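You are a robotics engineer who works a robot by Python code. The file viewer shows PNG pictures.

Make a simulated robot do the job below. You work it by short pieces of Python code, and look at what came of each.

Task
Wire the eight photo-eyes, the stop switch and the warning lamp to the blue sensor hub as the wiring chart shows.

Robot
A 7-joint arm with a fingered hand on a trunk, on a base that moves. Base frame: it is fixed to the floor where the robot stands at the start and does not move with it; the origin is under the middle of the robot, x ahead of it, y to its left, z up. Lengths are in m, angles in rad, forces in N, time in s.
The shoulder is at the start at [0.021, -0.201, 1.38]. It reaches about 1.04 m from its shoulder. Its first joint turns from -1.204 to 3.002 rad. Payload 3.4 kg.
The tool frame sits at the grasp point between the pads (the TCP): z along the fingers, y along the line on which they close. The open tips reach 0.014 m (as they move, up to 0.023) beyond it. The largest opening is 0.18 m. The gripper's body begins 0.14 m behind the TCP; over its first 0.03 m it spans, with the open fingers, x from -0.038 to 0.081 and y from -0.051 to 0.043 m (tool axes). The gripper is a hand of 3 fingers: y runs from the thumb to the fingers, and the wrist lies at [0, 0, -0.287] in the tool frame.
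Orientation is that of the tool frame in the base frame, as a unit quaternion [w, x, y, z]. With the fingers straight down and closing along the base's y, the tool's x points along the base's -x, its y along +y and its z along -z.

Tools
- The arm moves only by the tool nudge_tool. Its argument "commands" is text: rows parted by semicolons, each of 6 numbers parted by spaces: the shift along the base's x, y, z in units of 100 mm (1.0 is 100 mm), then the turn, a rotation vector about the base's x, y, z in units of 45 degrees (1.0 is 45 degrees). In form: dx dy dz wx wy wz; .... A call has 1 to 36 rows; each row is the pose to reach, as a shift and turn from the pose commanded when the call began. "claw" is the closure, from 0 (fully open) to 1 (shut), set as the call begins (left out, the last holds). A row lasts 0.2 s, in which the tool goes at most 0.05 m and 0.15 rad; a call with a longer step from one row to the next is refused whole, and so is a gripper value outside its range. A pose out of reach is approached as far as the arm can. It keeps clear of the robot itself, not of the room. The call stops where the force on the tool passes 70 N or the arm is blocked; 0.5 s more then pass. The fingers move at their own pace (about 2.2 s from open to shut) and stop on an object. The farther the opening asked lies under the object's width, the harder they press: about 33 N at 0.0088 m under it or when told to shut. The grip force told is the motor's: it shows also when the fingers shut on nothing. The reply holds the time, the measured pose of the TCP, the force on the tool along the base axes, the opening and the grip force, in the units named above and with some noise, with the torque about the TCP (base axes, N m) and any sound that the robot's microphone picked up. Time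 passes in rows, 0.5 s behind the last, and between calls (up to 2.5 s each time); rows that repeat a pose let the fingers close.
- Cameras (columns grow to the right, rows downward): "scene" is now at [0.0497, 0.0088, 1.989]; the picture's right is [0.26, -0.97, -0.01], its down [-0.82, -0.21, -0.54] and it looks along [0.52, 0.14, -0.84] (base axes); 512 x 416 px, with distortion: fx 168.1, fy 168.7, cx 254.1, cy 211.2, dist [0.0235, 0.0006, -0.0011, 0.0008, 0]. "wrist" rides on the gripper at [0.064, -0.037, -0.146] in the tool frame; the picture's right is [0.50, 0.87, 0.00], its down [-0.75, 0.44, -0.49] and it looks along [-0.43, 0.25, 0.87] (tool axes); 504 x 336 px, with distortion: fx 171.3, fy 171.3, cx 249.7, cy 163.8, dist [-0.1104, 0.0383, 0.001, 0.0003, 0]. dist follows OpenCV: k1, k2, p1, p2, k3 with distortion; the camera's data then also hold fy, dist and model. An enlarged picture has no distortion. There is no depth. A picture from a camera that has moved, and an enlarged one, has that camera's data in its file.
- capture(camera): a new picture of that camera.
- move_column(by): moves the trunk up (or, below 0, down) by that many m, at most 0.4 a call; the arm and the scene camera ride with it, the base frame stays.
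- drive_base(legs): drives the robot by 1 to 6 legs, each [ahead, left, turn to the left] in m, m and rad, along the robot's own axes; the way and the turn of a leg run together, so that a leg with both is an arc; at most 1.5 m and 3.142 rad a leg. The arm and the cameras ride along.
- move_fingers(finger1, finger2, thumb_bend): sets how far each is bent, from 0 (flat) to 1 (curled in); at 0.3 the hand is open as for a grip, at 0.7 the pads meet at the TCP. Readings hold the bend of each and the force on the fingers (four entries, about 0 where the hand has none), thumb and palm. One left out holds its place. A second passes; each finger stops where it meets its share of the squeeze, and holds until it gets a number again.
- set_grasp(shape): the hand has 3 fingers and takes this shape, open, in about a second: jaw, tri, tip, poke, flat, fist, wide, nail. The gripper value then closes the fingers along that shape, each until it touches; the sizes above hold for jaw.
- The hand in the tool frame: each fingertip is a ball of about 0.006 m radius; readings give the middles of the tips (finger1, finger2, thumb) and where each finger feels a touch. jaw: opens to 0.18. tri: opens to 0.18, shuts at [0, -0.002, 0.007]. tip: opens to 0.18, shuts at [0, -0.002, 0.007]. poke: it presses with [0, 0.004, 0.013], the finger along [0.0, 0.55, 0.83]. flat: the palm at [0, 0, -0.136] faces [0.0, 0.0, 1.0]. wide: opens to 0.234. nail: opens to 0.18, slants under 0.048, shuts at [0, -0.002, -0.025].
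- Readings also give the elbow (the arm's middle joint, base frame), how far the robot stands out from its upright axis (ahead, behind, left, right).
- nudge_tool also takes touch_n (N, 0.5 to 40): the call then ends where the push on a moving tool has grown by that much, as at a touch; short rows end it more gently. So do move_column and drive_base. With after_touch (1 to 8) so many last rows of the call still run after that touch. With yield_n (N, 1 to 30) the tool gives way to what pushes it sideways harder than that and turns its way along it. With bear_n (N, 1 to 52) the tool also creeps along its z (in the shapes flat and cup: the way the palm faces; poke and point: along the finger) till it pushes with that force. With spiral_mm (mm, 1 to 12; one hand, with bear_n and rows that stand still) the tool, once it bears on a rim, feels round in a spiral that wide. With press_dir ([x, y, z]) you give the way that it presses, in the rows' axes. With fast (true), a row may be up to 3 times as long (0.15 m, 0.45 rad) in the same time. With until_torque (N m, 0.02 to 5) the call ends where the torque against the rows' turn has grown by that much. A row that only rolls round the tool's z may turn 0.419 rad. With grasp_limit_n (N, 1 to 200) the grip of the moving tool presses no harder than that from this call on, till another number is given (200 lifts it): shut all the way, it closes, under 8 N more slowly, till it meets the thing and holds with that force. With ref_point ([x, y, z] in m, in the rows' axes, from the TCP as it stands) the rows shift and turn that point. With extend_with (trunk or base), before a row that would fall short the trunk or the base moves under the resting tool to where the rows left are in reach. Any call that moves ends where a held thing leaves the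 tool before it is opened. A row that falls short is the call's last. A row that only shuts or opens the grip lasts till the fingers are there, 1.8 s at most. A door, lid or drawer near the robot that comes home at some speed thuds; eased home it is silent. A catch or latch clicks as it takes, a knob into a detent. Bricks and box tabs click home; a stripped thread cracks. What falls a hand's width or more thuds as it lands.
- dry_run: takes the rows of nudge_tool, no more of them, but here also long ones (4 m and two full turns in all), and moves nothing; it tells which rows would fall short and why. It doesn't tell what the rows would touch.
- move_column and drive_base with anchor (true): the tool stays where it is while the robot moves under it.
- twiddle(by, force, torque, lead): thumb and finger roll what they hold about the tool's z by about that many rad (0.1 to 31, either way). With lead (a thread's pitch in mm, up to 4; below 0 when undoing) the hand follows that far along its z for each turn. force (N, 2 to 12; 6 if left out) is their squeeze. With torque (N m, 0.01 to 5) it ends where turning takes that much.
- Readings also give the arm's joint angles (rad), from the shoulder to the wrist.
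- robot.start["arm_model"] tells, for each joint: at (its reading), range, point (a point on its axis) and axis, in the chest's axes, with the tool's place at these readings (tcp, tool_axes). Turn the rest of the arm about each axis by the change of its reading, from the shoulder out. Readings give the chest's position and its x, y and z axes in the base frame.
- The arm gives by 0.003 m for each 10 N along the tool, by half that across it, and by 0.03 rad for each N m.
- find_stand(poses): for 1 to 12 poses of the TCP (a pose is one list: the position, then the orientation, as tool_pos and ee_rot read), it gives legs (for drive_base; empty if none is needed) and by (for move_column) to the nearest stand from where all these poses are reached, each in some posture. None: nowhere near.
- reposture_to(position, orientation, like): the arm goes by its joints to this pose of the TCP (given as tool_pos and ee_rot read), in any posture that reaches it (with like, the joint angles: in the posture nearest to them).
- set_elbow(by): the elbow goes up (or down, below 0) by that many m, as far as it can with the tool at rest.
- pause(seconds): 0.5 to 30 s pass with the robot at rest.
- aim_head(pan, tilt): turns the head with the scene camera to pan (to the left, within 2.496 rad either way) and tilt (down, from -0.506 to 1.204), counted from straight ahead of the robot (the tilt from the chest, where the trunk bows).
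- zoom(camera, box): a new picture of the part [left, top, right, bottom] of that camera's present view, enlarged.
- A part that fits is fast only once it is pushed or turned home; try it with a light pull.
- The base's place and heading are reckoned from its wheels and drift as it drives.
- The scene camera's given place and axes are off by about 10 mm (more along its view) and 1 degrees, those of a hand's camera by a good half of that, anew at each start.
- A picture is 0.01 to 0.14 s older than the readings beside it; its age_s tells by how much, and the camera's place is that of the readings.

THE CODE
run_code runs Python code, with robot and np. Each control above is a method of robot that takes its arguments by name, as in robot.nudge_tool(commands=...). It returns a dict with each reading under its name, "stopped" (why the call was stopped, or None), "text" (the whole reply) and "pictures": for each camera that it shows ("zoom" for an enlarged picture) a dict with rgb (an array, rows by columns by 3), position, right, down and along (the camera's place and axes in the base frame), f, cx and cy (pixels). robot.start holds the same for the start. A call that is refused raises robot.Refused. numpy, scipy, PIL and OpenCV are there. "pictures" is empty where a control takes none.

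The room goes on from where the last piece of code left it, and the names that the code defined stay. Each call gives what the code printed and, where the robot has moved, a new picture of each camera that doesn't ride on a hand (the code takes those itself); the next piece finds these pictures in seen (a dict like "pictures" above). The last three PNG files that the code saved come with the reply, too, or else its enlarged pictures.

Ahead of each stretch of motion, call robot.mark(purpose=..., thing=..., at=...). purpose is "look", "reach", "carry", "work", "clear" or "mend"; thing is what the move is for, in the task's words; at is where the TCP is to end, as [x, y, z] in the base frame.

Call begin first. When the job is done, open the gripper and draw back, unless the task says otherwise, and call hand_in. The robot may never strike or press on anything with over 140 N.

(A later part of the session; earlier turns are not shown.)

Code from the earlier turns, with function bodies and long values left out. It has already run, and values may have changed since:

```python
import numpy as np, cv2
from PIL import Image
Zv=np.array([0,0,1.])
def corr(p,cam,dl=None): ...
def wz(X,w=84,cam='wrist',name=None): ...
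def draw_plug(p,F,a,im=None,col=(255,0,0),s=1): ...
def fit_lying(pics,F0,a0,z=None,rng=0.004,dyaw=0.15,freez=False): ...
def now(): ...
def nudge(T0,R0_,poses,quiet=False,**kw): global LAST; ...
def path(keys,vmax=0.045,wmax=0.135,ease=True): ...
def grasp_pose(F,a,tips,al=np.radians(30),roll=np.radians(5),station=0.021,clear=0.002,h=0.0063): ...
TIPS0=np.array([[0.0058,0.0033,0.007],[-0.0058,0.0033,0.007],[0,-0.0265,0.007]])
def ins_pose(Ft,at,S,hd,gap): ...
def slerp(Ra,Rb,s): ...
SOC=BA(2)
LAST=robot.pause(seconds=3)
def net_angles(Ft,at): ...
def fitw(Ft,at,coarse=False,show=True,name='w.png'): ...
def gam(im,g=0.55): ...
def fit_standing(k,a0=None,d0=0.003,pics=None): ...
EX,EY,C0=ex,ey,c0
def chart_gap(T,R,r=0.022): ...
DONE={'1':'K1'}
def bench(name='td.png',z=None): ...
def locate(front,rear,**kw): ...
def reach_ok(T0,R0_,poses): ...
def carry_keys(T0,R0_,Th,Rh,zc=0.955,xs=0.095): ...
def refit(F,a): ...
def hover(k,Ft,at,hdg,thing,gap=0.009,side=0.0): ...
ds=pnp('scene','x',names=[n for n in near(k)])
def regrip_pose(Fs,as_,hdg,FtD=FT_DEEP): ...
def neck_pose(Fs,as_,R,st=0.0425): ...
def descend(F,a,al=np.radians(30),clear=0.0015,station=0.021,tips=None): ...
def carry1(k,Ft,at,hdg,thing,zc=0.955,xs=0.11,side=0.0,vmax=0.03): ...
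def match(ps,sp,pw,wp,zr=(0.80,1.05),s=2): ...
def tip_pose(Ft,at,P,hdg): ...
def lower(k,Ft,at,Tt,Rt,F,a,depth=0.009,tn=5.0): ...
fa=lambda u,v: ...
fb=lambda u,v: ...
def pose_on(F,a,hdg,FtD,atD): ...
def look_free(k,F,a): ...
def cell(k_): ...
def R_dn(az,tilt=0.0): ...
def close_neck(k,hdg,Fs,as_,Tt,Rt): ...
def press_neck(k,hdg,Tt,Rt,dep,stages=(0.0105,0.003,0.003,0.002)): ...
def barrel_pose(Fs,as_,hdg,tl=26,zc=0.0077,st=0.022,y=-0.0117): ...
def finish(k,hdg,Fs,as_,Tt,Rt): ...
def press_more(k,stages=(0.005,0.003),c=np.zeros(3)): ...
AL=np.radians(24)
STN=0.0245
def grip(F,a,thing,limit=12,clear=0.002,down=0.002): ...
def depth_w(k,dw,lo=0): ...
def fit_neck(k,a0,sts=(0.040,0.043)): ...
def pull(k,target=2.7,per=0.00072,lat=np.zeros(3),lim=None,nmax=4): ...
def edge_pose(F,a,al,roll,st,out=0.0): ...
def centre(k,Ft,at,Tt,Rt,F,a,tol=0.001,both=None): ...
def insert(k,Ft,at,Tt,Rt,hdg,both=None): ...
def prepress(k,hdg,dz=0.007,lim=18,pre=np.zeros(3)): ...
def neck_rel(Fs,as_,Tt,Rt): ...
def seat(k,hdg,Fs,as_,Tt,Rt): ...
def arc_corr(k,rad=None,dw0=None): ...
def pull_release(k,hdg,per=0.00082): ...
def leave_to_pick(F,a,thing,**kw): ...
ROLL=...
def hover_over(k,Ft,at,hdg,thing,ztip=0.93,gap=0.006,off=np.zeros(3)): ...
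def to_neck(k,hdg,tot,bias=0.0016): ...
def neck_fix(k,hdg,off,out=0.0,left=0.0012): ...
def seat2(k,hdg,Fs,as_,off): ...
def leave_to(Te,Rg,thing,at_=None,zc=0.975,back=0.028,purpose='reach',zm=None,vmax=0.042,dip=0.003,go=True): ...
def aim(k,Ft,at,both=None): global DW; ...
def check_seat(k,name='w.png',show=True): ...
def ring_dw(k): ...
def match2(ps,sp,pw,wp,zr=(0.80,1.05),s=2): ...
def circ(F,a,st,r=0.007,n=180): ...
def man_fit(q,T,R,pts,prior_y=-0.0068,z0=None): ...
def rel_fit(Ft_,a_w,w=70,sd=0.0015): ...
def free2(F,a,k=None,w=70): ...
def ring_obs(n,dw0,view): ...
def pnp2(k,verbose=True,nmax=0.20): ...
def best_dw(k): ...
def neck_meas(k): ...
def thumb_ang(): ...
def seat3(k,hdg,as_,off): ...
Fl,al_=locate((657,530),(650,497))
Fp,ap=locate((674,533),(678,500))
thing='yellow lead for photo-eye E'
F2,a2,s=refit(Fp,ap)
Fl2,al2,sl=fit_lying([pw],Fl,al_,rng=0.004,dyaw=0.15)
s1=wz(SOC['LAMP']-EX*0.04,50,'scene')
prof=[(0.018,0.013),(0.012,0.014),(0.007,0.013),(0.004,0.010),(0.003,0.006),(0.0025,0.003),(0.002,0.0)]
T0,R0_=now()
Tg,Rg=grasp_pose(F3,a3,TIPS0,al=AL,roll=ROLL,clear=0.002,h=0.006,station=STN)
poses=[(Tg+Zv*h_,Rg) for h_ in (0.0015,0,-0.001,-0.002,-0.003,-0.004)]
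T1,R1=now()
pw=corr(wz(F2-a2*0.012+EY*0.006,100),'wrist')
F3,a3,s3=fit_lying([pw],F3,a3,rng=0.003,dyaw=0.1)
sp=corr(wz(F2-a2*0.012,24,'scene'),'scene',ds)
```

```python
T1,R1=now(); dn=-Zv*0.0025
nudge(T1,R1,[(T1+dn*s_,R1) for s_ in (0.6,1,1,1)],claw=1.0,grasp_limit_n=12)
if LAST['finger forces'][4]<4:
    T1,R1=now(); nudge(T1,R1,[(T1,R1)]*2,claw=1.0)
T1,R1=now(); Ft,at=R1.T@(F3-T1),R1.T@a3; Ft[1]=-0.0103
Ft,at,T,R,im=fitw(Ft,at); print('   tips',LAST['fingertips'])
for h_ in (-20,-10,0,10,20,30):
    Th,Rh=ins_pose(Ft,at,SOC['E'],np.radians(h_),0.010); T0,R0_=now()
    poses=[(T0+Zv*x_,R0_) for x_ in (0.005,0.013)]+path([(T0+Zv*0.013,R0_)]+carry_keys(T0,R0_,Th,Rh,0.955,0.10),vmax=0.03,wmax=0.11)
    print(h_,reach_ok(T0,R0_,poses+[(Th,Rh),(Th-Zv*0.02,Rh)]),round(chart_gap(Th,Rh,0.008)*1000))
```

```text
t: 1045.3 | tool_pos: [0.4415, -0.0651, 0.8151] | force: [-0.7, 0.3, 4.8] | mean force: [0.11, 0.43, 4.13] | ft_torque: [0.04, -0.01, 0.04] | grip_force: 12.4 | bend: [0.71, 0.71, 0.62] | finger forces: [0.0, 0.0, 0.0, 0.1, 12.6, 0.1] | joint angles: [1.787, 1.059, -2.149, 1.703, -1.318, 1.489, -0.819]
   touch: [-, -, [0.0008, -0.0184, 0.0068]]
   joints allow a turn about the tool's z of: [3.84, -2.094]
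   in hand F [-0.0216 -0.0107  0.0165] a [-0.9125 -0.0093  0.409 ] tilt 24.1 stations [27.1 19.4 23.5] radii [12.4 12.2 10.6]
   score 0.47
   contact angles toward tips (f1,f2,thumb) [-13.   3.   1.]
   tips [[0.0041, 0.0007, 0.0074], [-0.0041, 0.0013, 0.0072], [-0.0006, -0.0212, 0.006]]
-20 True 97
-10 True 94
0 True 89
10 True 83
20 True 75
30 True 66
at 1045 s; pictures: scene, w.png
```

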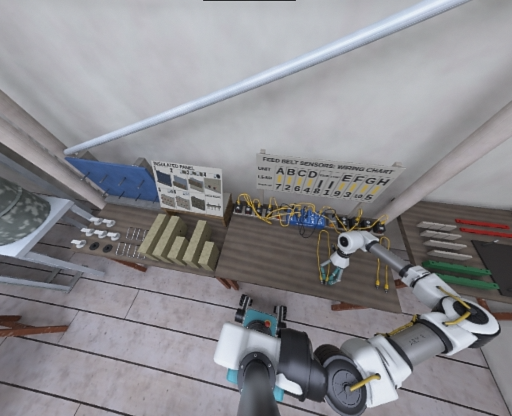

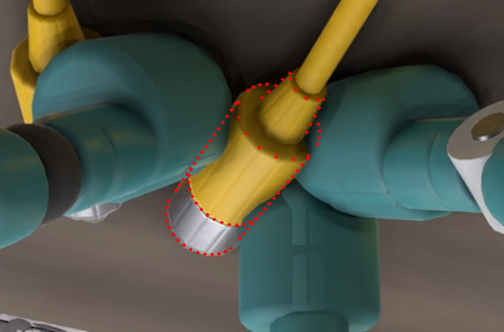

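```python
k='E'; hd=np.radians(5); hv=np.array([np.cos(hd),np.sin(hd),0]); lv=np.array([-hv[1],hv[0],0])
Ft,at=carry1(k,Ft,at,hd,thing,zc=0.95,xs=0.10,side=-0.02)
```

```text
t: 1049.8 | tool_pos: [0.7143, -0.1667, 0.9485] | force: [1.1, -0.4, 0.2] | ft_torque: [-0.01, -0.01, 0.06] | grip_force: 8.8 | bend: [0.71, 0.71, 0.63] | finger forces: [0.0, 0.0, 0.0, 0.0, 7.7, 0.0] | joint angles: [1.81, 1.513, -1.974, 1.967, -2.649, 0.414, -0.463]
   touch: [-, -, [-0.0001, -0.0179, 0.0071]]
   joints allow a turn about the tool's z of: [3.491, -2.618]
   in hand F [-0.0211 -0.0107  0.0173] a [-0.9128  0.0057  0.4084] tilt 24.1 stations [26.8 19.1 23.5] radii [12.7 12.6 10.2]
   score 0.47
   contact angles toward tips (f1,f2,thumb) [-8.  7.  7.]
   turned in hand by 0.8
at 1050 s; pictures: scene, w.png
```

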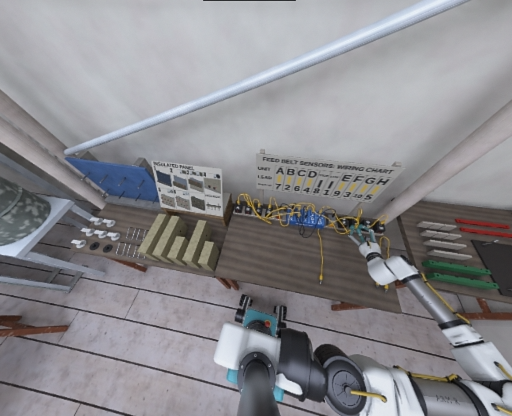

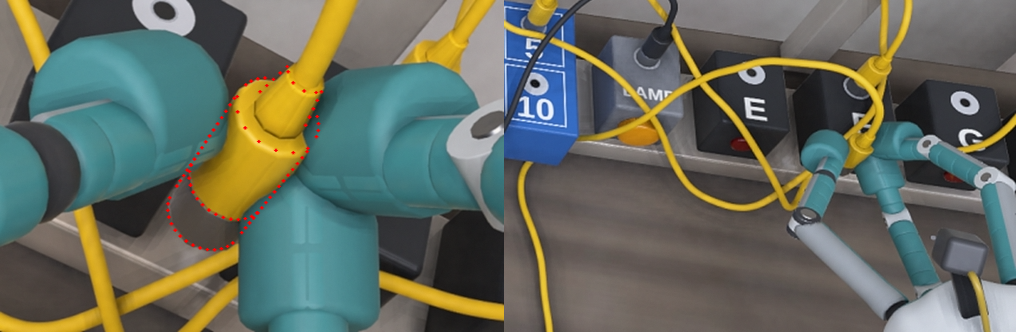

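```python
dw=best_dw(k)
pw=corr(wz(SOC[k]-EX*0.03+Zv*0.02,220),'wrist',dw); ps=corr(wz(SOC[k]-EX*0.04+Zv*0.03,50,'scene'),'scene',ds)
Image.fromarray(gam(pw['rgb'],0.8)).resize((1008,672),Image.LANCZOS).save('a.png')
Image.fromarray(gam(ps['rgb'],0.8)).resize((1024,832),Image.LANCZOS).save('b.png')
```

```text
rings 5 [-0.3 -0.5 -0.   0.8 -1.8  1.9]
at 1050 s; pictures: a.png, b.png
```

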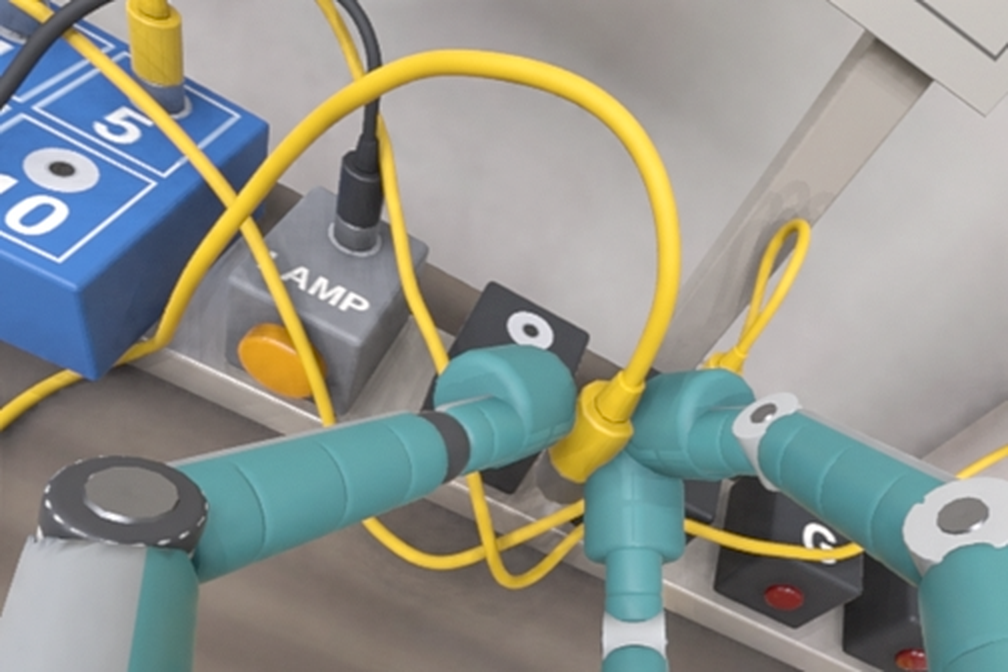

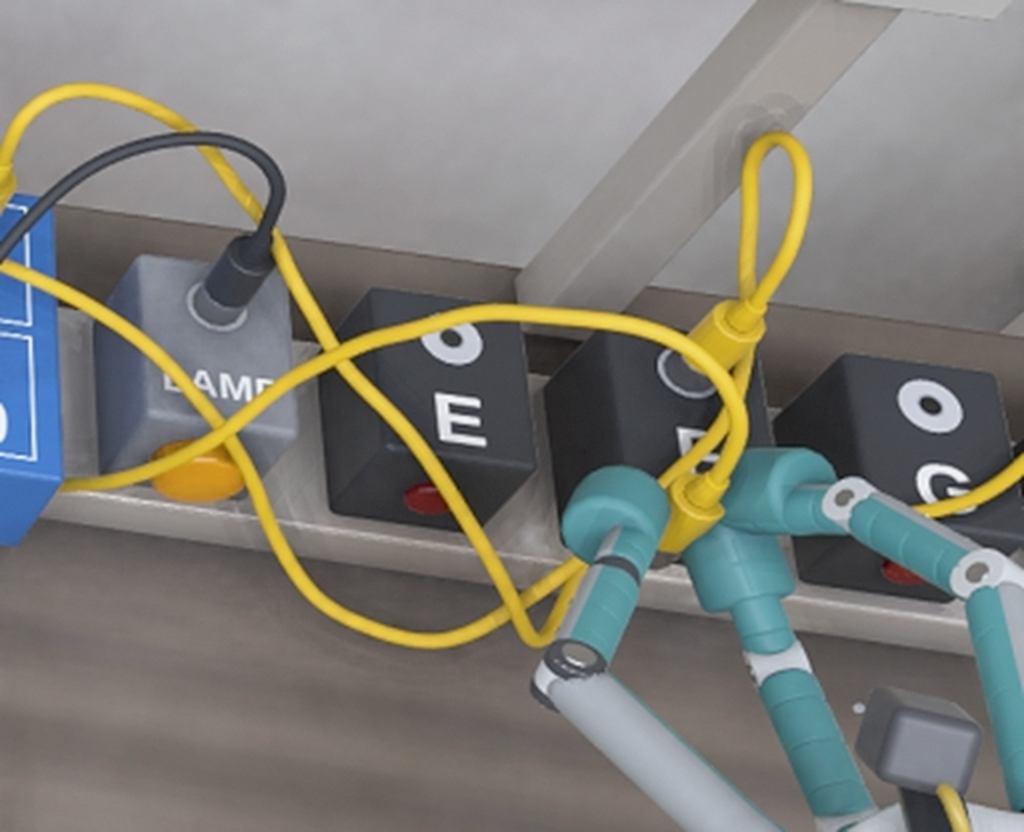

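```python
Ft,at,Tt,Rt,F,a=hover(k,Ft,at,hd,thing,gap=0.008)
net_angles(Ft,at)
ps=corr(wz(SOC[k]-EX*0.04+Zv*0.03,50,'scene'),'scene',ds); Image.fromarray(gam(ps['rgb'],0.8)).resize((1024,832),Image.LANCZOS).save('b.png')
```

```text
t: 1051.8 | tool_pos: [0.8102, -0.1373, 0.909] | force: [0.3, 0.1, -0.1] | ft_torque: [0.0, 0.01, 0.02] | grip_force: 8.5 | bend: [0.71, 0.71, 0.63] | finger forces: [0.0, 0.0, 0.0, 0.0, 7.7, 0.0] | joint angles: [1.543, 1.223, -1.765, 1.705, -2.786, 0.421, -0.283]
   touch: [-, -, [0.0005, -0.0179, 0.0072]]
   joints allow a turn about the tool's z of: [5.76, -2.793]
   rings 6 [-0.7  0.4  0.6  2.4 -2.5 -0.6]
   wrist only: tip-hole [1.8 1.1 8.5] axis [ 0.006 -0.001 -1.   ] score 0.46
   in hand F [-0.0212 -0.0105  0.0178] a [-0.9106  0.0093  0.4132] tilt 24.4 stations [27.1 19.4 23.9] radii [12.5 12.5 10.4]
   contact angles toward tips (f1,f2,thumb) [-7.  9.  8.]
at 1053 s; pictures: scene, w.png, b.png
```

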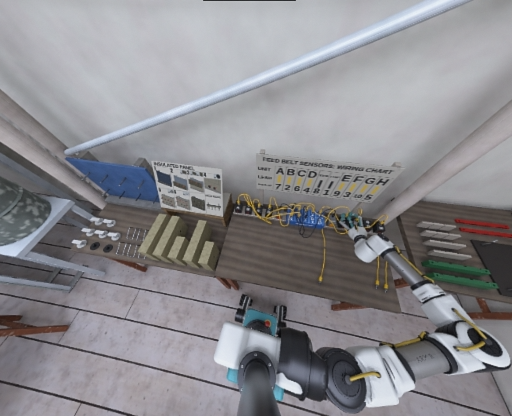

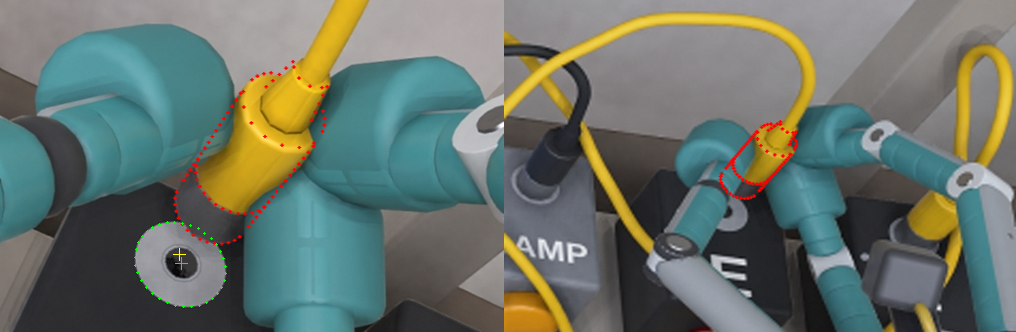

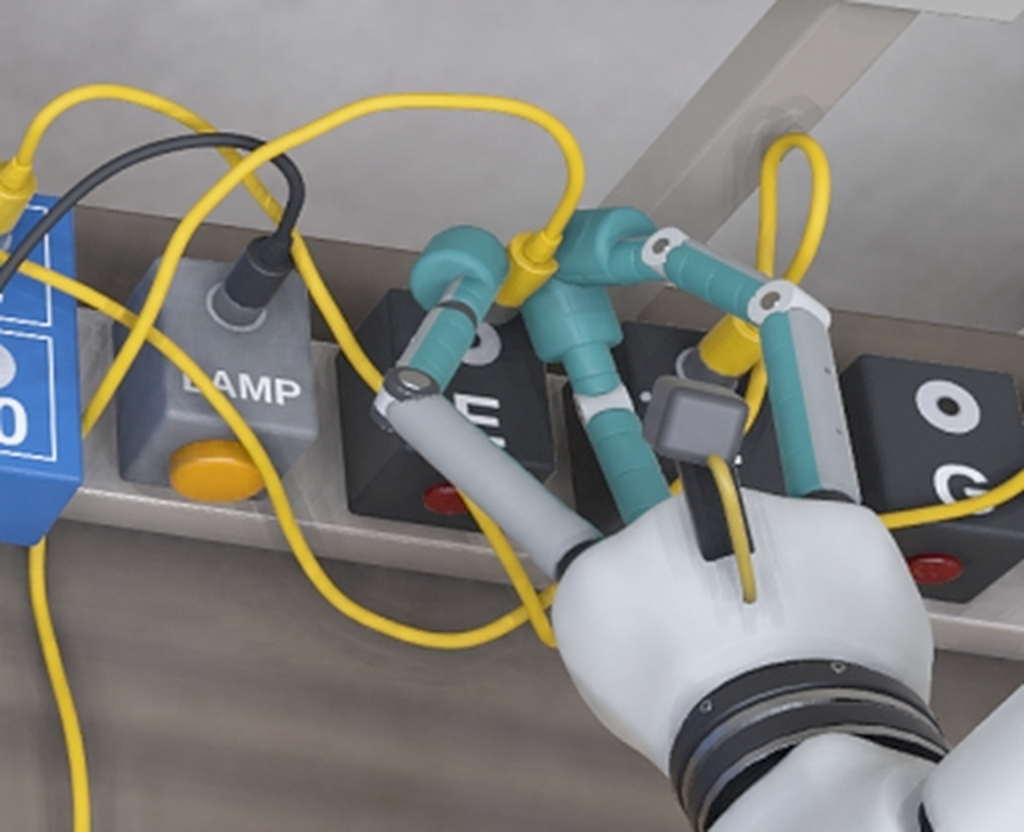

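```python
Fs,as_,dep,Tt,Rt=insert(k,Ft,at,Tt,Rt,hd)
```

```text
rings 6 [ 0.1 -0.3 -0.2  1.3 -2.6 -0.3]
   wrist only: tip-hole [0.2 0.  0.7] axis [ 0.003  0.005 -1.   ] score 0.48
   in hand F [-0.0214 -0.0105  0.0184] a [-0.9078  0.0016  0.4193] tilt 24.8 stations [27.6 19.9 24.2] radii [12.4 12.5 10.5]
   contact angles toward tips (f1,f2,thumb) [-6. 10. 10.]
stopped: stopped in row 4: the force on the tool changed by as much as was asked; the commanded pose now lies on the row's line, as far along as the tool got | t: 1055.6 | tool_pos: [0.8098, -0.1381, 0.8994] | force: [0.8, -0.2, 1.3] | ft_torque: [0.02, -0.02, 0.02] | grip_force: 11.9 | bend: [0.71, 0.71, 0.62] | finger forces: [0.1, 0.0, 0.0, 0.0, 11.7, 0.1] | joint angles: [1.449, 1.23, -1.665, 1.691, -2.752, 0.41, -0.347]
   touch: [-, -, [0.0, -0.0174, 0.0062]]
   joints allow a turn about the tool's z of: [5.934, -2.793]
   stopped in row 4: the force on the tool changed by as much as was asked; the commanded pose now lies on the row's line, as far along as the tool got
   rings 5 [-1.3 -1.3 -0.4  1.4 -2.2 -0.3]
   standing in E depth mm 3.3 axis [ 0.018  0.01  -1.   ] lean 1.2 score [0.42, 0.39]
   in hand F [-0.0214 -0.0102  0.0191] a [-0.9011  0.0012  0.4337] tilt 25.7 stations [27.6 21.7 24.1] radii [10.8 11.8  9.3]
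   contact angles toward tips (f1,f2,thumb) [-5. 12. 11.]
at 1056 s; pictures: scene, w.png
```

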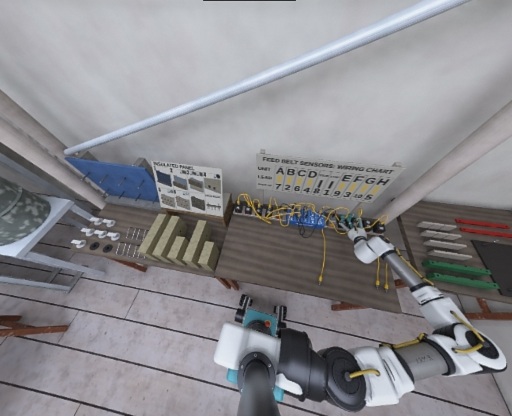

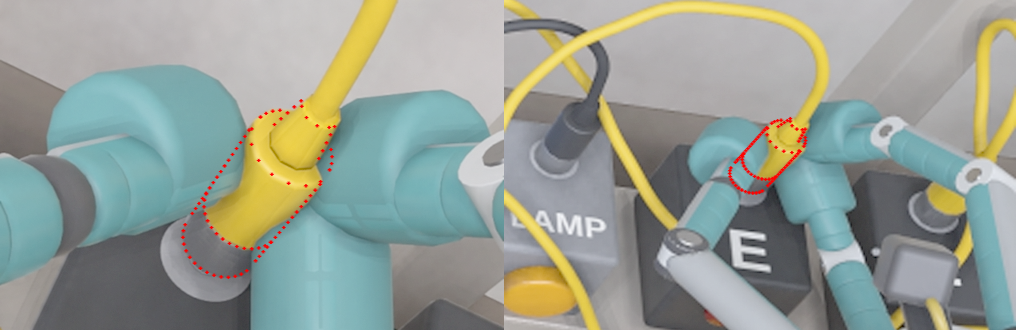

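```python
tot=prepress(k,hd,dz=0.0065,lim=14,pre=np.clip(as_*[1,1,0]*0.02,-0.001,0.001))
Fs,as_,dep,Tt,Rt,off=to_neck(k,hd,tot,bias=0.0005)
```

```text
t: 1056.8 | tool_pos: [0.8089, -0.1369, 0.8974] | force: [-0.4, 0.3, 7.0] | ft_torque: [0.09, -0.03, 0.03] | grip_force: 14.1 | bend: [0.7, 0.71, 0.63] | finger forces: [0.0, 0.1, 0.1, 0.1, 13.4, 0.0] | joint angles: [1.372, 1.227, -1.59, 1.681, -2.761, 0.405, -0.365]
   touch: [-, -, [-0.0004, -0.0176, 0.0062]]
   joints allow a turn about the tool's z of: [5.934, -2.793]
t: 1059.9 | tool_pos: [0.8085, -0.1372, 0.8993] | force: [-0.3, 1.0, -0.5] | mean force: [0.13, 0.09, -0.89] | ft_torque: [0.02, 0.0, -0.03] | grip_force: 0.0 | bend: [0.7, 0.7, 0.61] | finger forces: [0.1, 0.0, 0.0, 0.1, 0.1, 0.0] | joint angles: [1.389, 1.23, -1.599, 1.684, -2.733, 0.41, -0.387]
   tips [[0.0066, 0.0028, 0.0078], [-0.0059, 0.0028, 0.0071], [0.0004, -0.0268, 0.0069]] gap 0.0154
   rings 5 [-0.4 -0.3  0.3  0.3 -1.1  1.1]
   standing in E depth mm 4.1 axis [ 0.004 -0.023 -1.   ] lean 1.4 score [0.61, 0.5]
   in hand F [-0.0229 -0.0103  0.0194] a [-0.9083  0.0321  0.4172] tilt 24.7 stations [31.2 20.2 26.9] radii [14.2 14.3 15.7]
   contact angles toward tips (f1,f2,thumb) [-4. 11. 12.]
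   rings 6 [-0.   0.   0.4  0.6 -0.4  1.1]
   standing in E depth mm 4.6 axis [-0.009 -0.025 -1.   ] lean 1.5 score [0.57, 0.53]
   in hand F [-0.0382 -0.0058  0.0277] a [-0.8796  0.0224  0.4752] tilt 28.4 stations [48.7 38.1 44.3] radii [10.5 10.9 20. ]
   contact angles toward tips (f1,f2,thumb) [-18.   8.   2.]
   free fit [-0.0376 -0.006   0.0267] [-0.879   0.0213  0.4763] 0.58 neck offset tool [ 0.8 -1.1 -1. ] world [-0.6  1.1  1.2]
   neck outward -0.3 left 1.1 up 0.8
at 1061 s; pictures: scene, w.png
```

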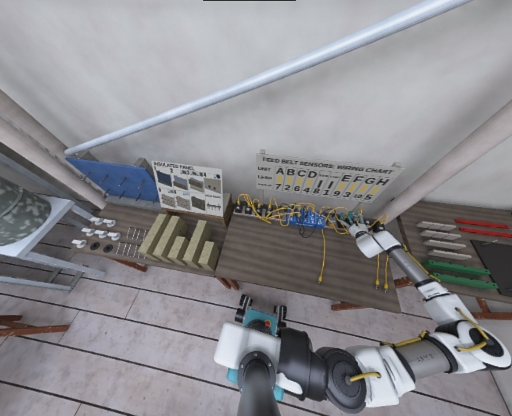

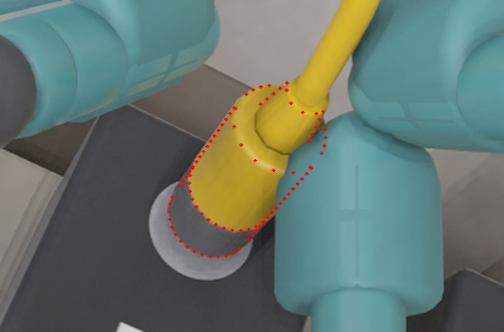

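```python
snap=seat3(k,hd,as_,off)
```

```text
closed [[0.0045, 0.0003, 0.0087], [-0.0035, 0.0007, 0.008], [0.0001, -0.0145, 0.0066]] gap 15.2 2.2 [0.9, -0.1, 1.2] thumb angle 8
   rings 7 [-0.1 -0.   0.4  0.7 -0.2  0.9]
   upright by lean [-0.4 -1.5 -0. ] by pose [ 0.1 -1.6  0. ]
t: 1064.2 | tool_pos: [0.8121, -0.1337, 0.9131] | force: [-0.3, -0.1, 9.0] | ft_torque: [0.12, -0.03, -0.01] | grip_force: 10.1 | bend: [0.7, 0.71, 0.65] | finger forces: [0.1, 0.0, 0.0, 0.1, 7.0, 0.1] | joint angles: [1.534, 1.216, -1.721, 1.639, -2.454, 0.415, -0.618]
   touch: [-, -, [-0.0001, -0.0102, 0.0074]]
   joints allow a turn about the tool's z of: [5.585, -3.142]
   [[0.006, -0.0003, 0.0076], [-0.0005, 0.0007, 0.0078], [-0.0001, -0.0135, 0.0063]] thumb angle 16
t: 1065.1 | tool_pos: [0.8119, -0.134, 0.9079] | force: [0.5, -0.3, 9.2] | ft_torque: [0.12, -0.1, 0.03] | grip_force: 10.1 | bend: [0.69, 0.72, 0.66] | finger forces: [0.0, 0.1, 0.0, 0.1, 8.7, 0.0] | joint angles: [1.518, 1.213, -1.712, 1.635, -2.471, 0.408, -0.604]
   touch: [-, -, [-0.0004, -0.0094, 0.0085]]
   joints allow a turn about the tool's z of: [5.585, -2.967]
t: 1065.9 | tool_pos: [0.8111, -0.1324, 0.9062] | force: [-0.4, -0.7, 11.2] | ft_torque: [0.1, -0.06, 0.01] | grip_force: 9.9 | bend: [0.69, 0.72, 0.66] | finger forces: [0.0, 0.0, 0.1, 0.0, 8.9, 0.0] | joint angles: [1.51, 1.211, -1.707, 1.635, -2.484, 0.407, -0.595]
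   touch: [-, -, [0.0002, -0.0102, 0.0078]]
   joints allow a turn about the tool's z of: [5.585, -2.967]
   heard: snap
   [[0.0092, 0.0005, 0.0086], [0.002, 0.0018, 0.0054], [0.0001, -0.0131, 0.0063]] 25
   rings 6 [ 0.3  0.2  0.8  0.6 -0.8  0.1]
   depth 9.2 0.38 [-0.0629 -0.0265 -0.9977]
   SNAP True
at 1066 s; pictures: scene, w.png, s.png
```

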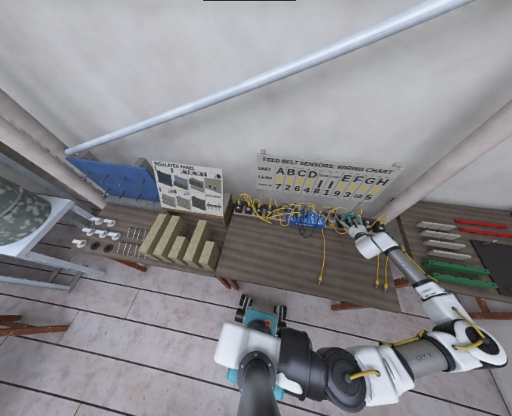

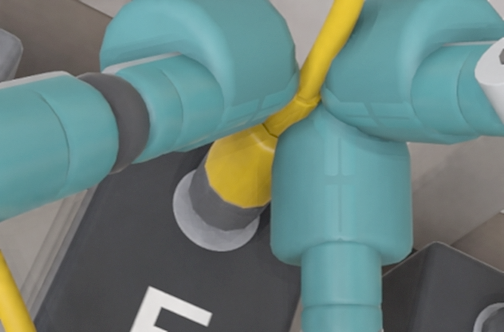

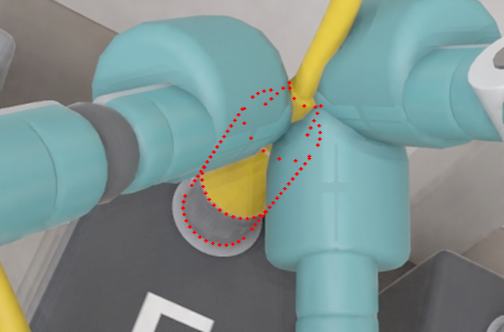

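```python
r=pull_release(k,hd)
print(r[1])
if r[1]>9: DONE[k]=r[1]
bench()
```

```text
pull [-1.  -0.3  0. ] [-1.0, -0.3, 0.0] [0.8117, -0.1339, 0.9102] 2.8 None
   pull [-0.53 -0.91 -0.16] [-1.1, -0.4, -0.6] [0.8101, -0.1325, 0.9117] 2.0 None
t: 1069.5 | tool_pos: [0.8106, -0.1334, 0.9119] | force: [0.1, -0.6, 0.0] | mean force: [0.14, -0.13, 0.06] | ft_torque: [-0.01, -0.03, -0.02] | grip_force: 0.0 | bend: [0.7, 0.7, 0.61] | finger forces: [0.0, 0.1, 0.0, 0.1, 0.0, 0.0] | joint angles: [1.534, 1.22, -1.714, 1.648, -2.443, 0.429, -0.632]
   tips [[0.0067, 0.0034, 0.0068], [-0.0064, 0.0028, 0.007], [0.0001, -0.0271, 0.0074]] gap 0.0149
   rings 7 [-0.6 -1.4  0.3  1.4 -2.5 -0.3]
   depth 9.2 0.56 [-0.0439 -0.0392 -0.9983]
9.168386187260733
at 1070 s; pictures: scene, w.png, td.png
```

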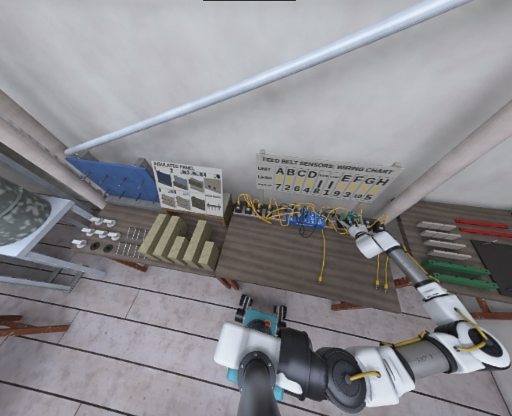

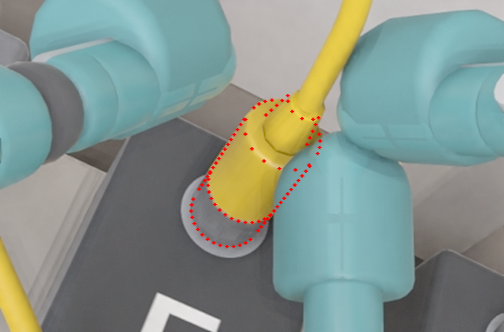

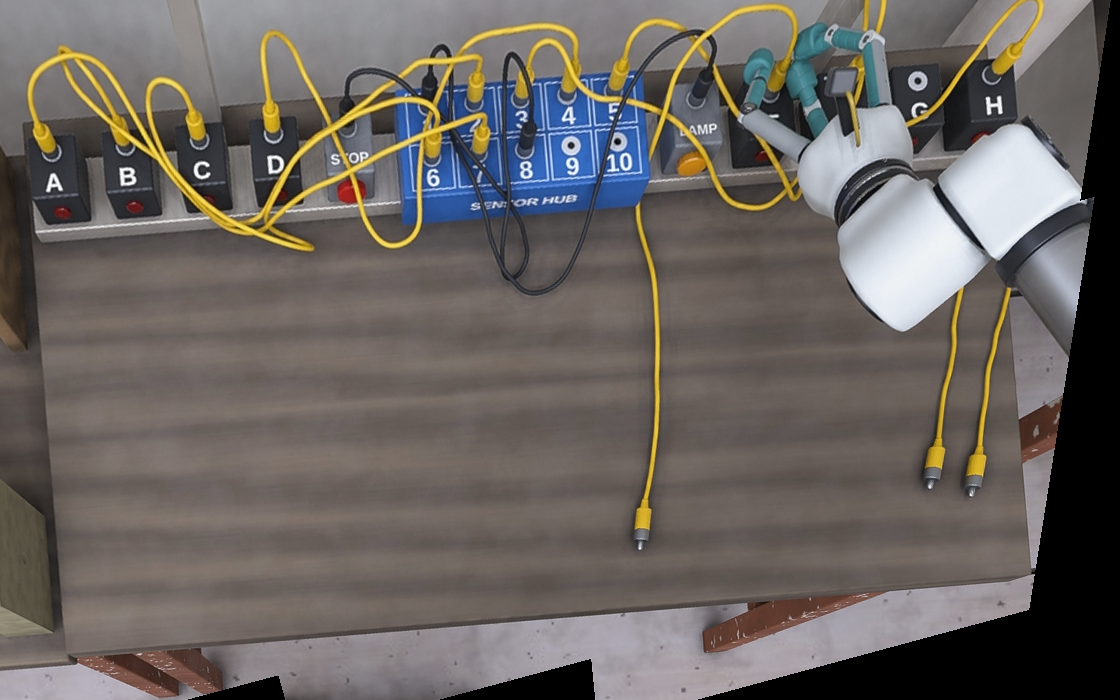

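```python
print(DONE)
for i in range(3):
    dw=best_dw(k); Fs,as_,dep,sc_,q=depth_w(k,dw,lo=3); print(round(dep,2),round(sc_,2),as_.round(3))
q=corr(wz(SOC[k]+[0,0,0.008],56),'wrist',dw); Image.fromarray(gam(q['rgb'],0.7)).resize((1008,672),Image.LANCZOS).save('a.png')
q2=corr(wz(SOC['LAMP']+[0,0,0.008],56),'wrist',dw); Image.fromarray(gam(q2['rgb'],0.7)).resize((1008,672),Image.LANCZOS).save('b.png')
```

```text
{'1': 'K1', '4': 'L4', 'D': 'L4', 'B': 'L1', '2': 'L1', 'F': 'R2', 'H': 'R3', '3': 'R2', '5': 'R3', 'C': 'L2', 'A': 'L3', '6': 'L2', 'STOP': 'K2', '7': 'L3', '8': 'K2', 'LAMP': np.float64(10.181010065876688), 'E': np.float64(9.168386187260733)}
   rings 7 [-0.6 -1.4  0.3  1.5 -2.5 -0.3]
9.28 0.56 [-0.052 -0.037 -0.998]
   rings 7 [-0.6 -1.4  0.3  1.4 -2.5 -0.3]
9.22 0.56 [-0.05  -0.038 -0.998]
   rings 7 [-0.6 -1.4  0.3  1.3 -2.4 -0.3]
9.27 0.56 [-0.052 -0.037 -0.998]
at 1070 s; pictures: a.png, b.png
```

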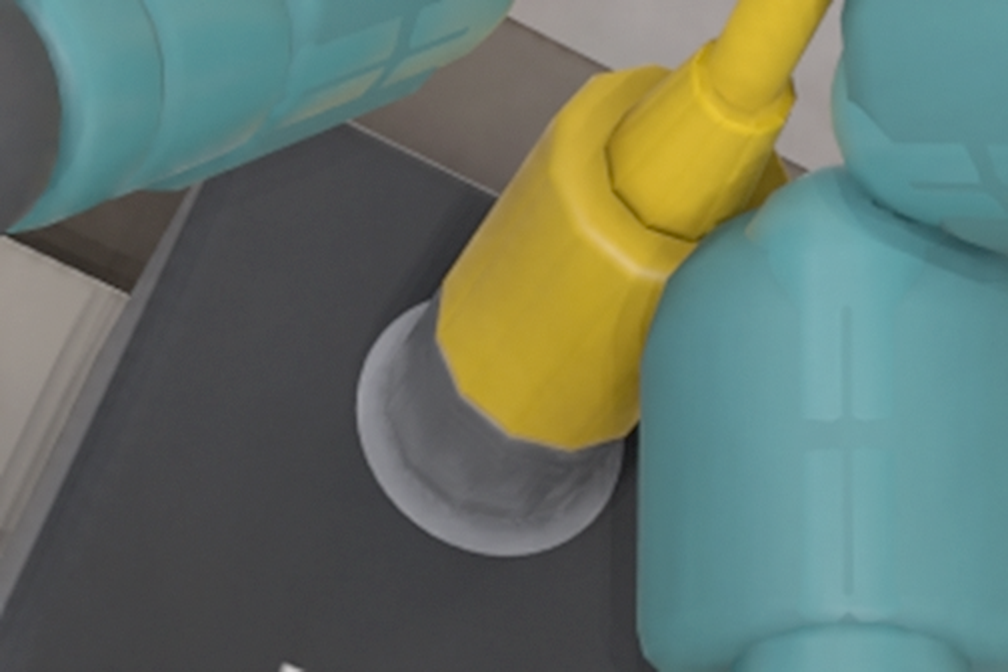

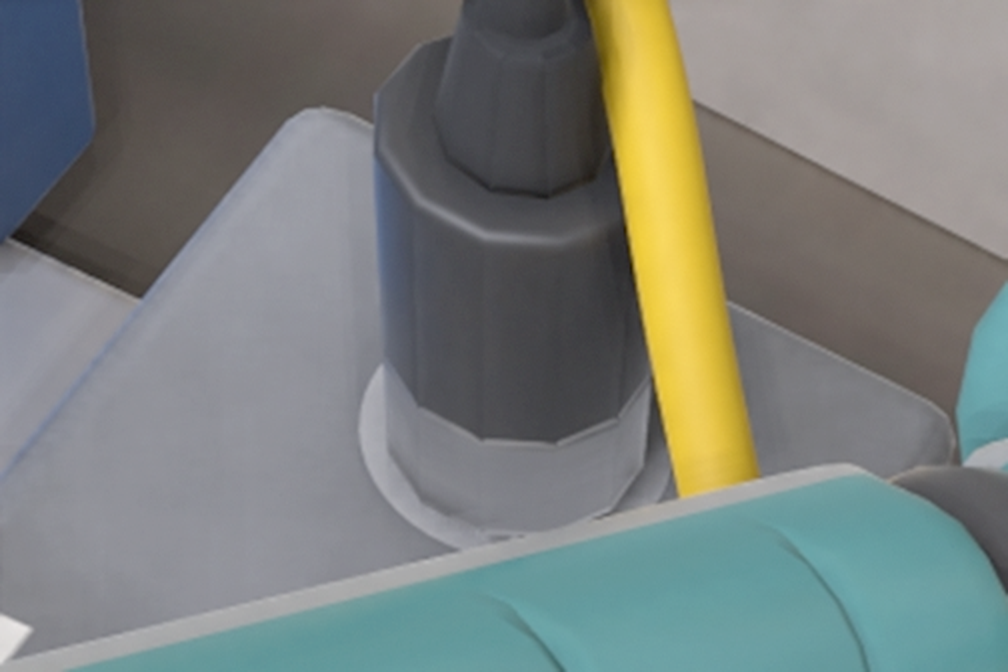

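```python
Fs,as_,dep,Tt,Rt=check_seat(k)
for kk in ['LAMP','5','4','8','H','E']:
    q2=corr(wz(SOC[kk]+[0,0,0.02],16,'scene'),'scene',ds)
    fit_standing(kk,pics=[q2])
dw=best_dw(k)
for kk in ['LAMP','5','F']:
    try:
        Fs_,a__,dep_,sc_,q=depth_w(kk,dw,lo=3); print(kk,round(dep_,2),round(sc_,2),a__.round(3))
    except Exception as e: print(kk,e)
```

```text
   rings 7 [-0.7 -1.4  0.3  1.4 -2.1 -0.3]
   standing in E depth mm 9.5 axis [-0.066 -0.023 -0.998] lean 4.0 score [0.53, 0.51]
   in hand F [-0.0386 -0.0057  0.0292] a [-0.9048  0.0158  0.4255] tilt 25.2 stations [50.3 38.4 44.6] radii [ 9.9 11.1 21. ]
   contact angles toward tips (f1,f2,thumb) [ 7. 30. 16.]
   standing in LAMP depth mm 10.1 axis [-0.01   0.003 -1.   ] lean 0.6 score [0.53]
   standing in 5 depth mm 8.1 axis [ 0.007 -0.001 -1.   ] lean 0.4 score [0.68]
   standing in 4 depth mm 8.8 axis [-0.051 -0.02  -0.999] lean 3.1 score [0.62]
   standing in 8 depth mm 10.3 axis [-0.011  0.003 -1.   ] lean 0.6 score [0.53]
   standing in H depth mm 9.3 axis [ 0.017  0.019 -1.   ] lean 1.4 score [0.69]
   standing in E depth mm 9.7 axis [-0.061  0.003 -0.998] lean 3.5 score [0.53]
   rings 7 [-0.7 -1.4  0.3  1.5 -2.  -0.3]
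LAMP 10.1 0.48 [-0.002 -0.051 -0.999]
5 9.63 0.49 [ 0.    -0.008 -1.   ]
F 10.21 0.64 [-0.022  0.024 -0.999]
at 1070 s; pictures: w.png
```

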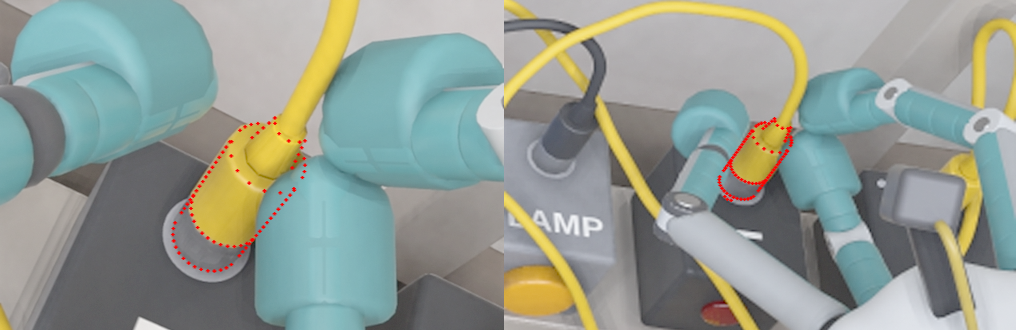

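```python
DONE['E']='R1'; DONE['LAMP']='K1'
thing='yellow lead for photo-eye G'
Fp,ap=locate((973,492),(977,458))
leave_to_pick(Fp,ap,thing,zc=0.955,dip=0.0)
F2,a2,s=refit(Fp,ap)
bench()
```

```text
scene fit [ 0.4622 -0.3522  0.8078] [-0.9852  0.1712  0.    ] 0.61
chart gap 85 rows 17
t: 1073.5 | tool_pos: [0.4861, -0.3663, 0.8427] | force: [0.5, 0.0, -0.2] | ft_torque: [0.02, -0.01, 0.04] | grip_force: 0.1 | bend: [0.7, 0.7, 0.61] | finger forces: [0.0, 0.0, 0.0, 0.0, 0.1, 0.0] | joint angles: [1.627, 1.222, -1.852, 0.997, -1.541, 1.74, -1.614]
   joints allow a turn about the tool's z of: [4.538, -1.222]
hover fit [ 0.4609 -0.3531  0.8078] [-0.9823  0.1876  0.    ] 0.66 shift [-1.3 -0.9  0. ]
at 1073 s; pictures: scene, s.png, w.png, td.png
```

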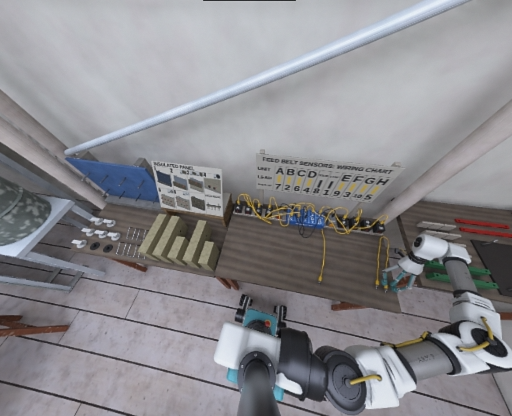

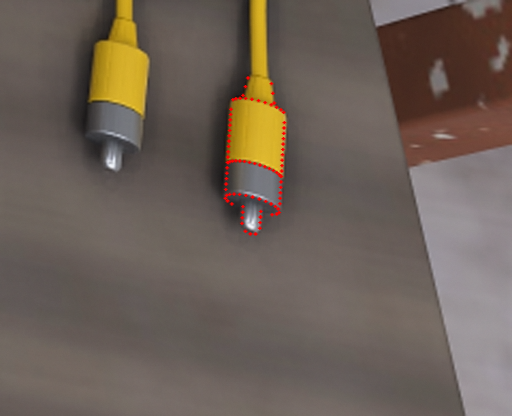

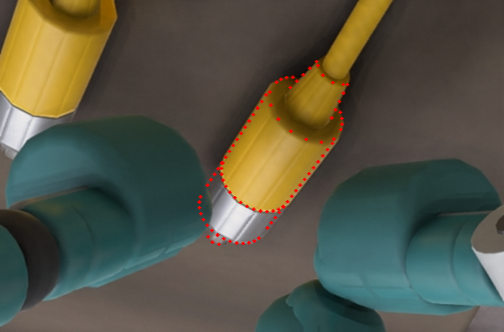

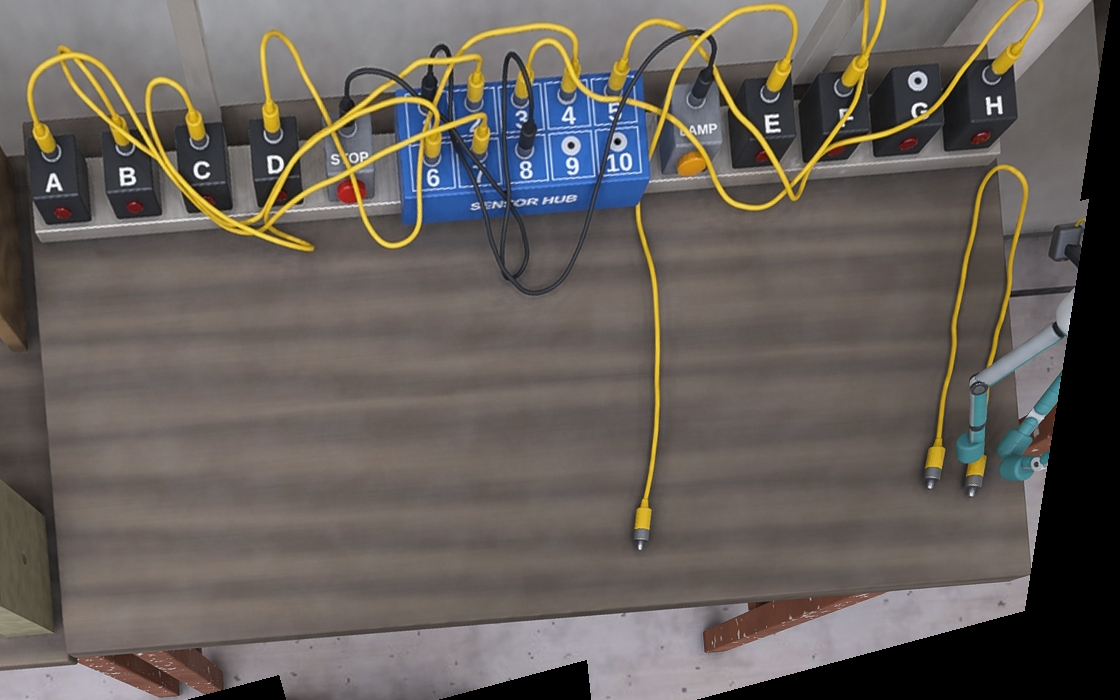

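```python
Ft,at=grip(F2,a2,thing,down=0.0025)
for h_ in (-30,-20,-10,0,10):
    Th,Rh=ins_pose(Ft,at,SOC['G'],np.radians(h_),0.010); T0,R0_=now()
    poses=[(T0+Zv*x_,R0_) for x_ in (0.005,0.013)]+path([(T0+Zv*0.013,R0_)]+carry_keys(T0,R0_,Th+EY*0.02,Rh,0.955,0.10),vmax=0.03,wmax=0.11)
    print(h_,reach_ok(T0,R0_,poses+[(Th,Rh),(Th-Zv*0.02,Rh)]),round(chart_gap(Th,Rh,0.008)*1000))
ps=wz(np.array([0.72,-0.40,0.85]),90,'scene'); Image.fromarray(gam(ps['rgb'],0.8)).resize((1024,832),Image.LANCZOS).save('b.png')
```

```text
wrist fit [ 0.4609 -0.3531  0.8078] [-0.9824  0.1869  0.    ] 0.66 shift [-0.  0.  0.]
stopped: stopped in row 8: the force on the tool changed by as much as was asked; the commanded pose now lies on the row's line, as far along as the tool got | t: 1075.6 | tool_pos: [0.4853, -0.3678, 0.8166] | force: [0.5, -0.3, 0.6] | ft_torque: [-0.01, 0.02, 0.0] | grip_force: 0.1 | bend: [0.7, 0.7, 0.61] | finger forces: [0.0, 0.0, 0.1, 0.0, 0.1, 0.1] | joint angles: [1.571, 1.201, -1.85, 0.955, -1.518, 1.693, -1.618]
   joints allow a turn about the tool's z of: [4.538, -1.222]
   stopped in row 8: the force on the tool changed by as much as was asked; the commanded pose now lies on the row's line, as far along as the tool got
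   off [0.9 0.2 1.6]
t: 1076.9 | tool_pos: [0.4872, -0.3674, 0.814] | force: [0.6, 0.9, 2.5] | mean force: [0.01, 0.92, 3.43] | ft_torque: [0.07, 0.04, 0.01] | grip_force: 12.1 | bend: [0.71, 0.71, 0.62] | finger forces: [0.1, 0.1, 0.0, 0.0, 12.3, 0.1] | joint angles: [1.564, 1.199, -1.85, 0.948, -1.515, 1.688, -1.621]
   touch: [-, -, [0.0008, -0.0184, 0.0066]]
   joints allow a turn about the tool's z of: [4.538, -1.222]
   in hand F [-0.0235 -0.0105  0.0171] a [-0.9155 -0.0052  0.4024] tilt 23.7 stations [29.1 21.4 25.6] radii [12.3 12.1 10.7]
   score 0.47
   contact angles toward tips (f1,f2,thumb) [-13.   3.   1.]
   tips [[0.004, 0.0014, 0.0062], [-0.0038, 0.0009, 0.0072], [0.0003, -0.0209, 0.0066]]
-30 True 87
-20 True 97
-10 True 107
0 True 113
DRY: would fall short: row 19, 20, 21, 22 (row 19: joint 3, 7 at its end (1 is at the shoulder); short by 0.006 m and 0.017 rad; another posture of the arm reaches the last pose; with extend_with the robot looks for a place from which the rows are in reach)
fingertips at the last pose, as now bent (base frame): [[0.834, -0.277, 0.892], [0.83, -0.277, 0.885], [0.827, -0.256, 0.889]]
10 False 114
at 1078 s; pictures: scene, w.png, b.png
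```

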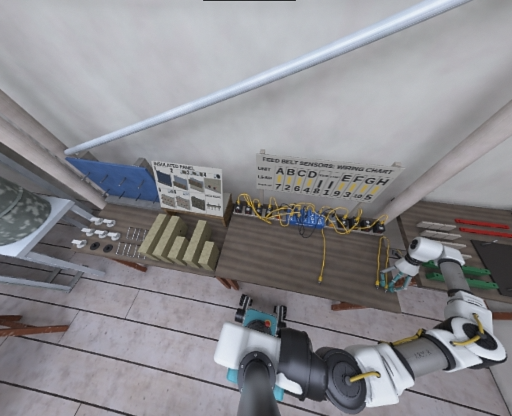

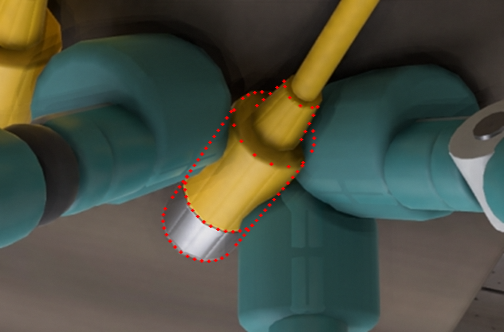

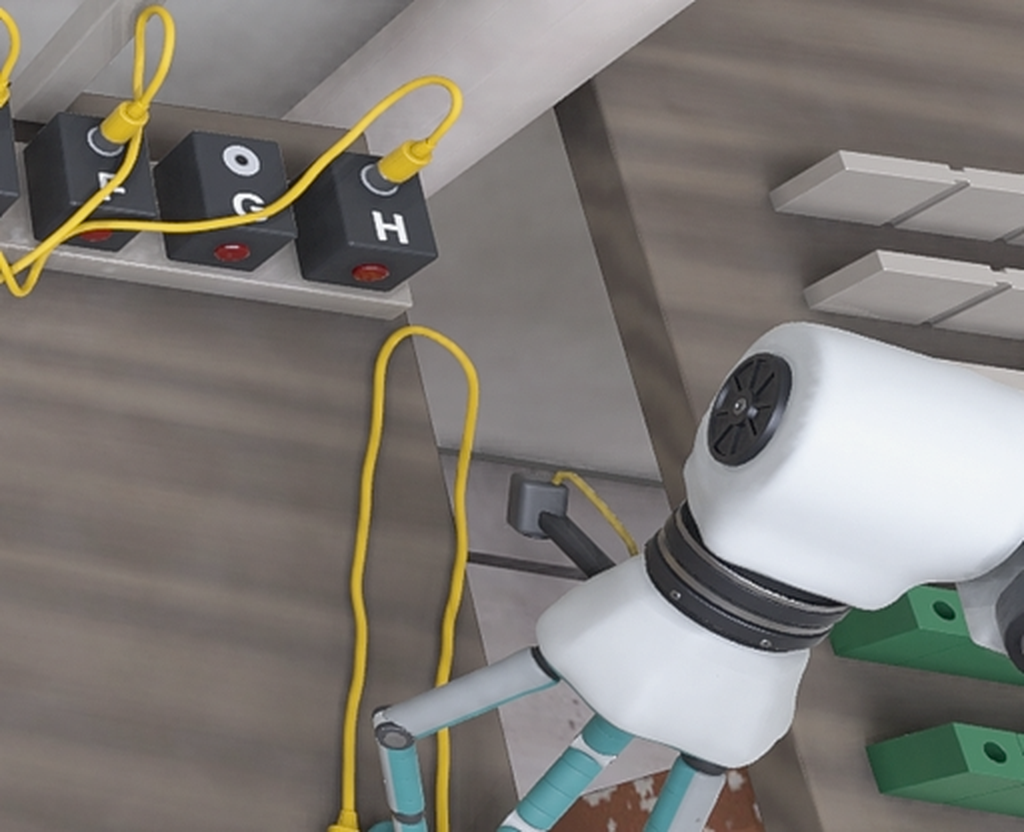

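```python
k='G'; hd=np.radians(-6); hv=np.array([np.cos(hd),np.sin(hd),0]); lv=np.array([-hv[1],hv[0],0])
T0,R0_=now(); Th,Rh=ins_pose(Ft,at,SOC[k],hd,0.010)
pre=Th-EX*0.10+EY*0.022; pre[2]=0.955
keys=[(T0+Zv*0.028+EY*0.004,R0_),(np.array([0.525,-0.318,0.893]),slerp(R0_,Rh,0.42)),(np.array([0.63,-0.268,0.944]),slerp(R0_,Rh,0.86)),(pre,Rh)]
poses=[(T0+Zv*h_,R0_) for h_ in (0.005,0.013)]+path([(T0+Zv*0.013,R0_)]+keys,vmax=0.03,wmax=0.11)
assert reach_ok(T0,R0_,poses+[(Th,Rh),(Th-Zv*0.02,Rh)])
robot.mark(purpose='carry',thing=thing,at=Th.tolist())
nudge(T0,R0_,poses)
F1_,a1_,T,R,im=fitw(Ft,at,show=False); print('turned',np.degrees(np.arccos(min(1,a1_@at))).round(1)); Ft,at=F1_,a1_
Image.fromarray(im).save('w.png')
dw=best_dw(k)
pw=corr(wz(SOC[k]-EX*0.05+Zv*0.03,260),'wrist',dw); ps=corr(wz(np.array([0.70,-0.30,0.86]),80,'scene'),'scene',ds)
Image.fromarray(gam(pw['rgb'],0.8)).resize((1008,672),Image.LANCZOS).save('a.png')
Image.fromarray(gam(ps['rgb'],0.8)).resize((1024,832),Image.LANCZOS).save('b.png')
```

```text
t: 1082.8 | tool_pos: [0.7214, -0.2611, 0.9535] | force: [0.6, 0.7, -0.7] | ft_torque: [0.0, 0.02, -0.01] | grip_force: 8.3 | bend: [0.71, 0.71, 0.62] | finger forces: [0.0, 0.1, 0.0, 0.0, 6.9, 0.1] | joint angles: [1.67, 1.552, -1.815, 1.864, -2.663, 0.454, -0.417]
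   touch: [-, -, [-0.0001, -0.0173, 0.0067]]
   joints allow a turn about the tool's z of: [3.316, -2.618]
   in hand F [-0.0238 -0.0108  0.0171] a [-0.9356 -0.0078  0.3529] tilt 20.7 stations [29.5 21.6 25.7] radii [12.3 12.4 10.5]
   score 0.49
   contact angles toward tips (f1,f2,thumb) [-6.  7.  8.]
turned 3.1
   rings 3 [-1.8  0.3  0.7 -0.5 -2.2  0.2]
at 1083 s; pictures: scene, w.png, a.png, b.png
```

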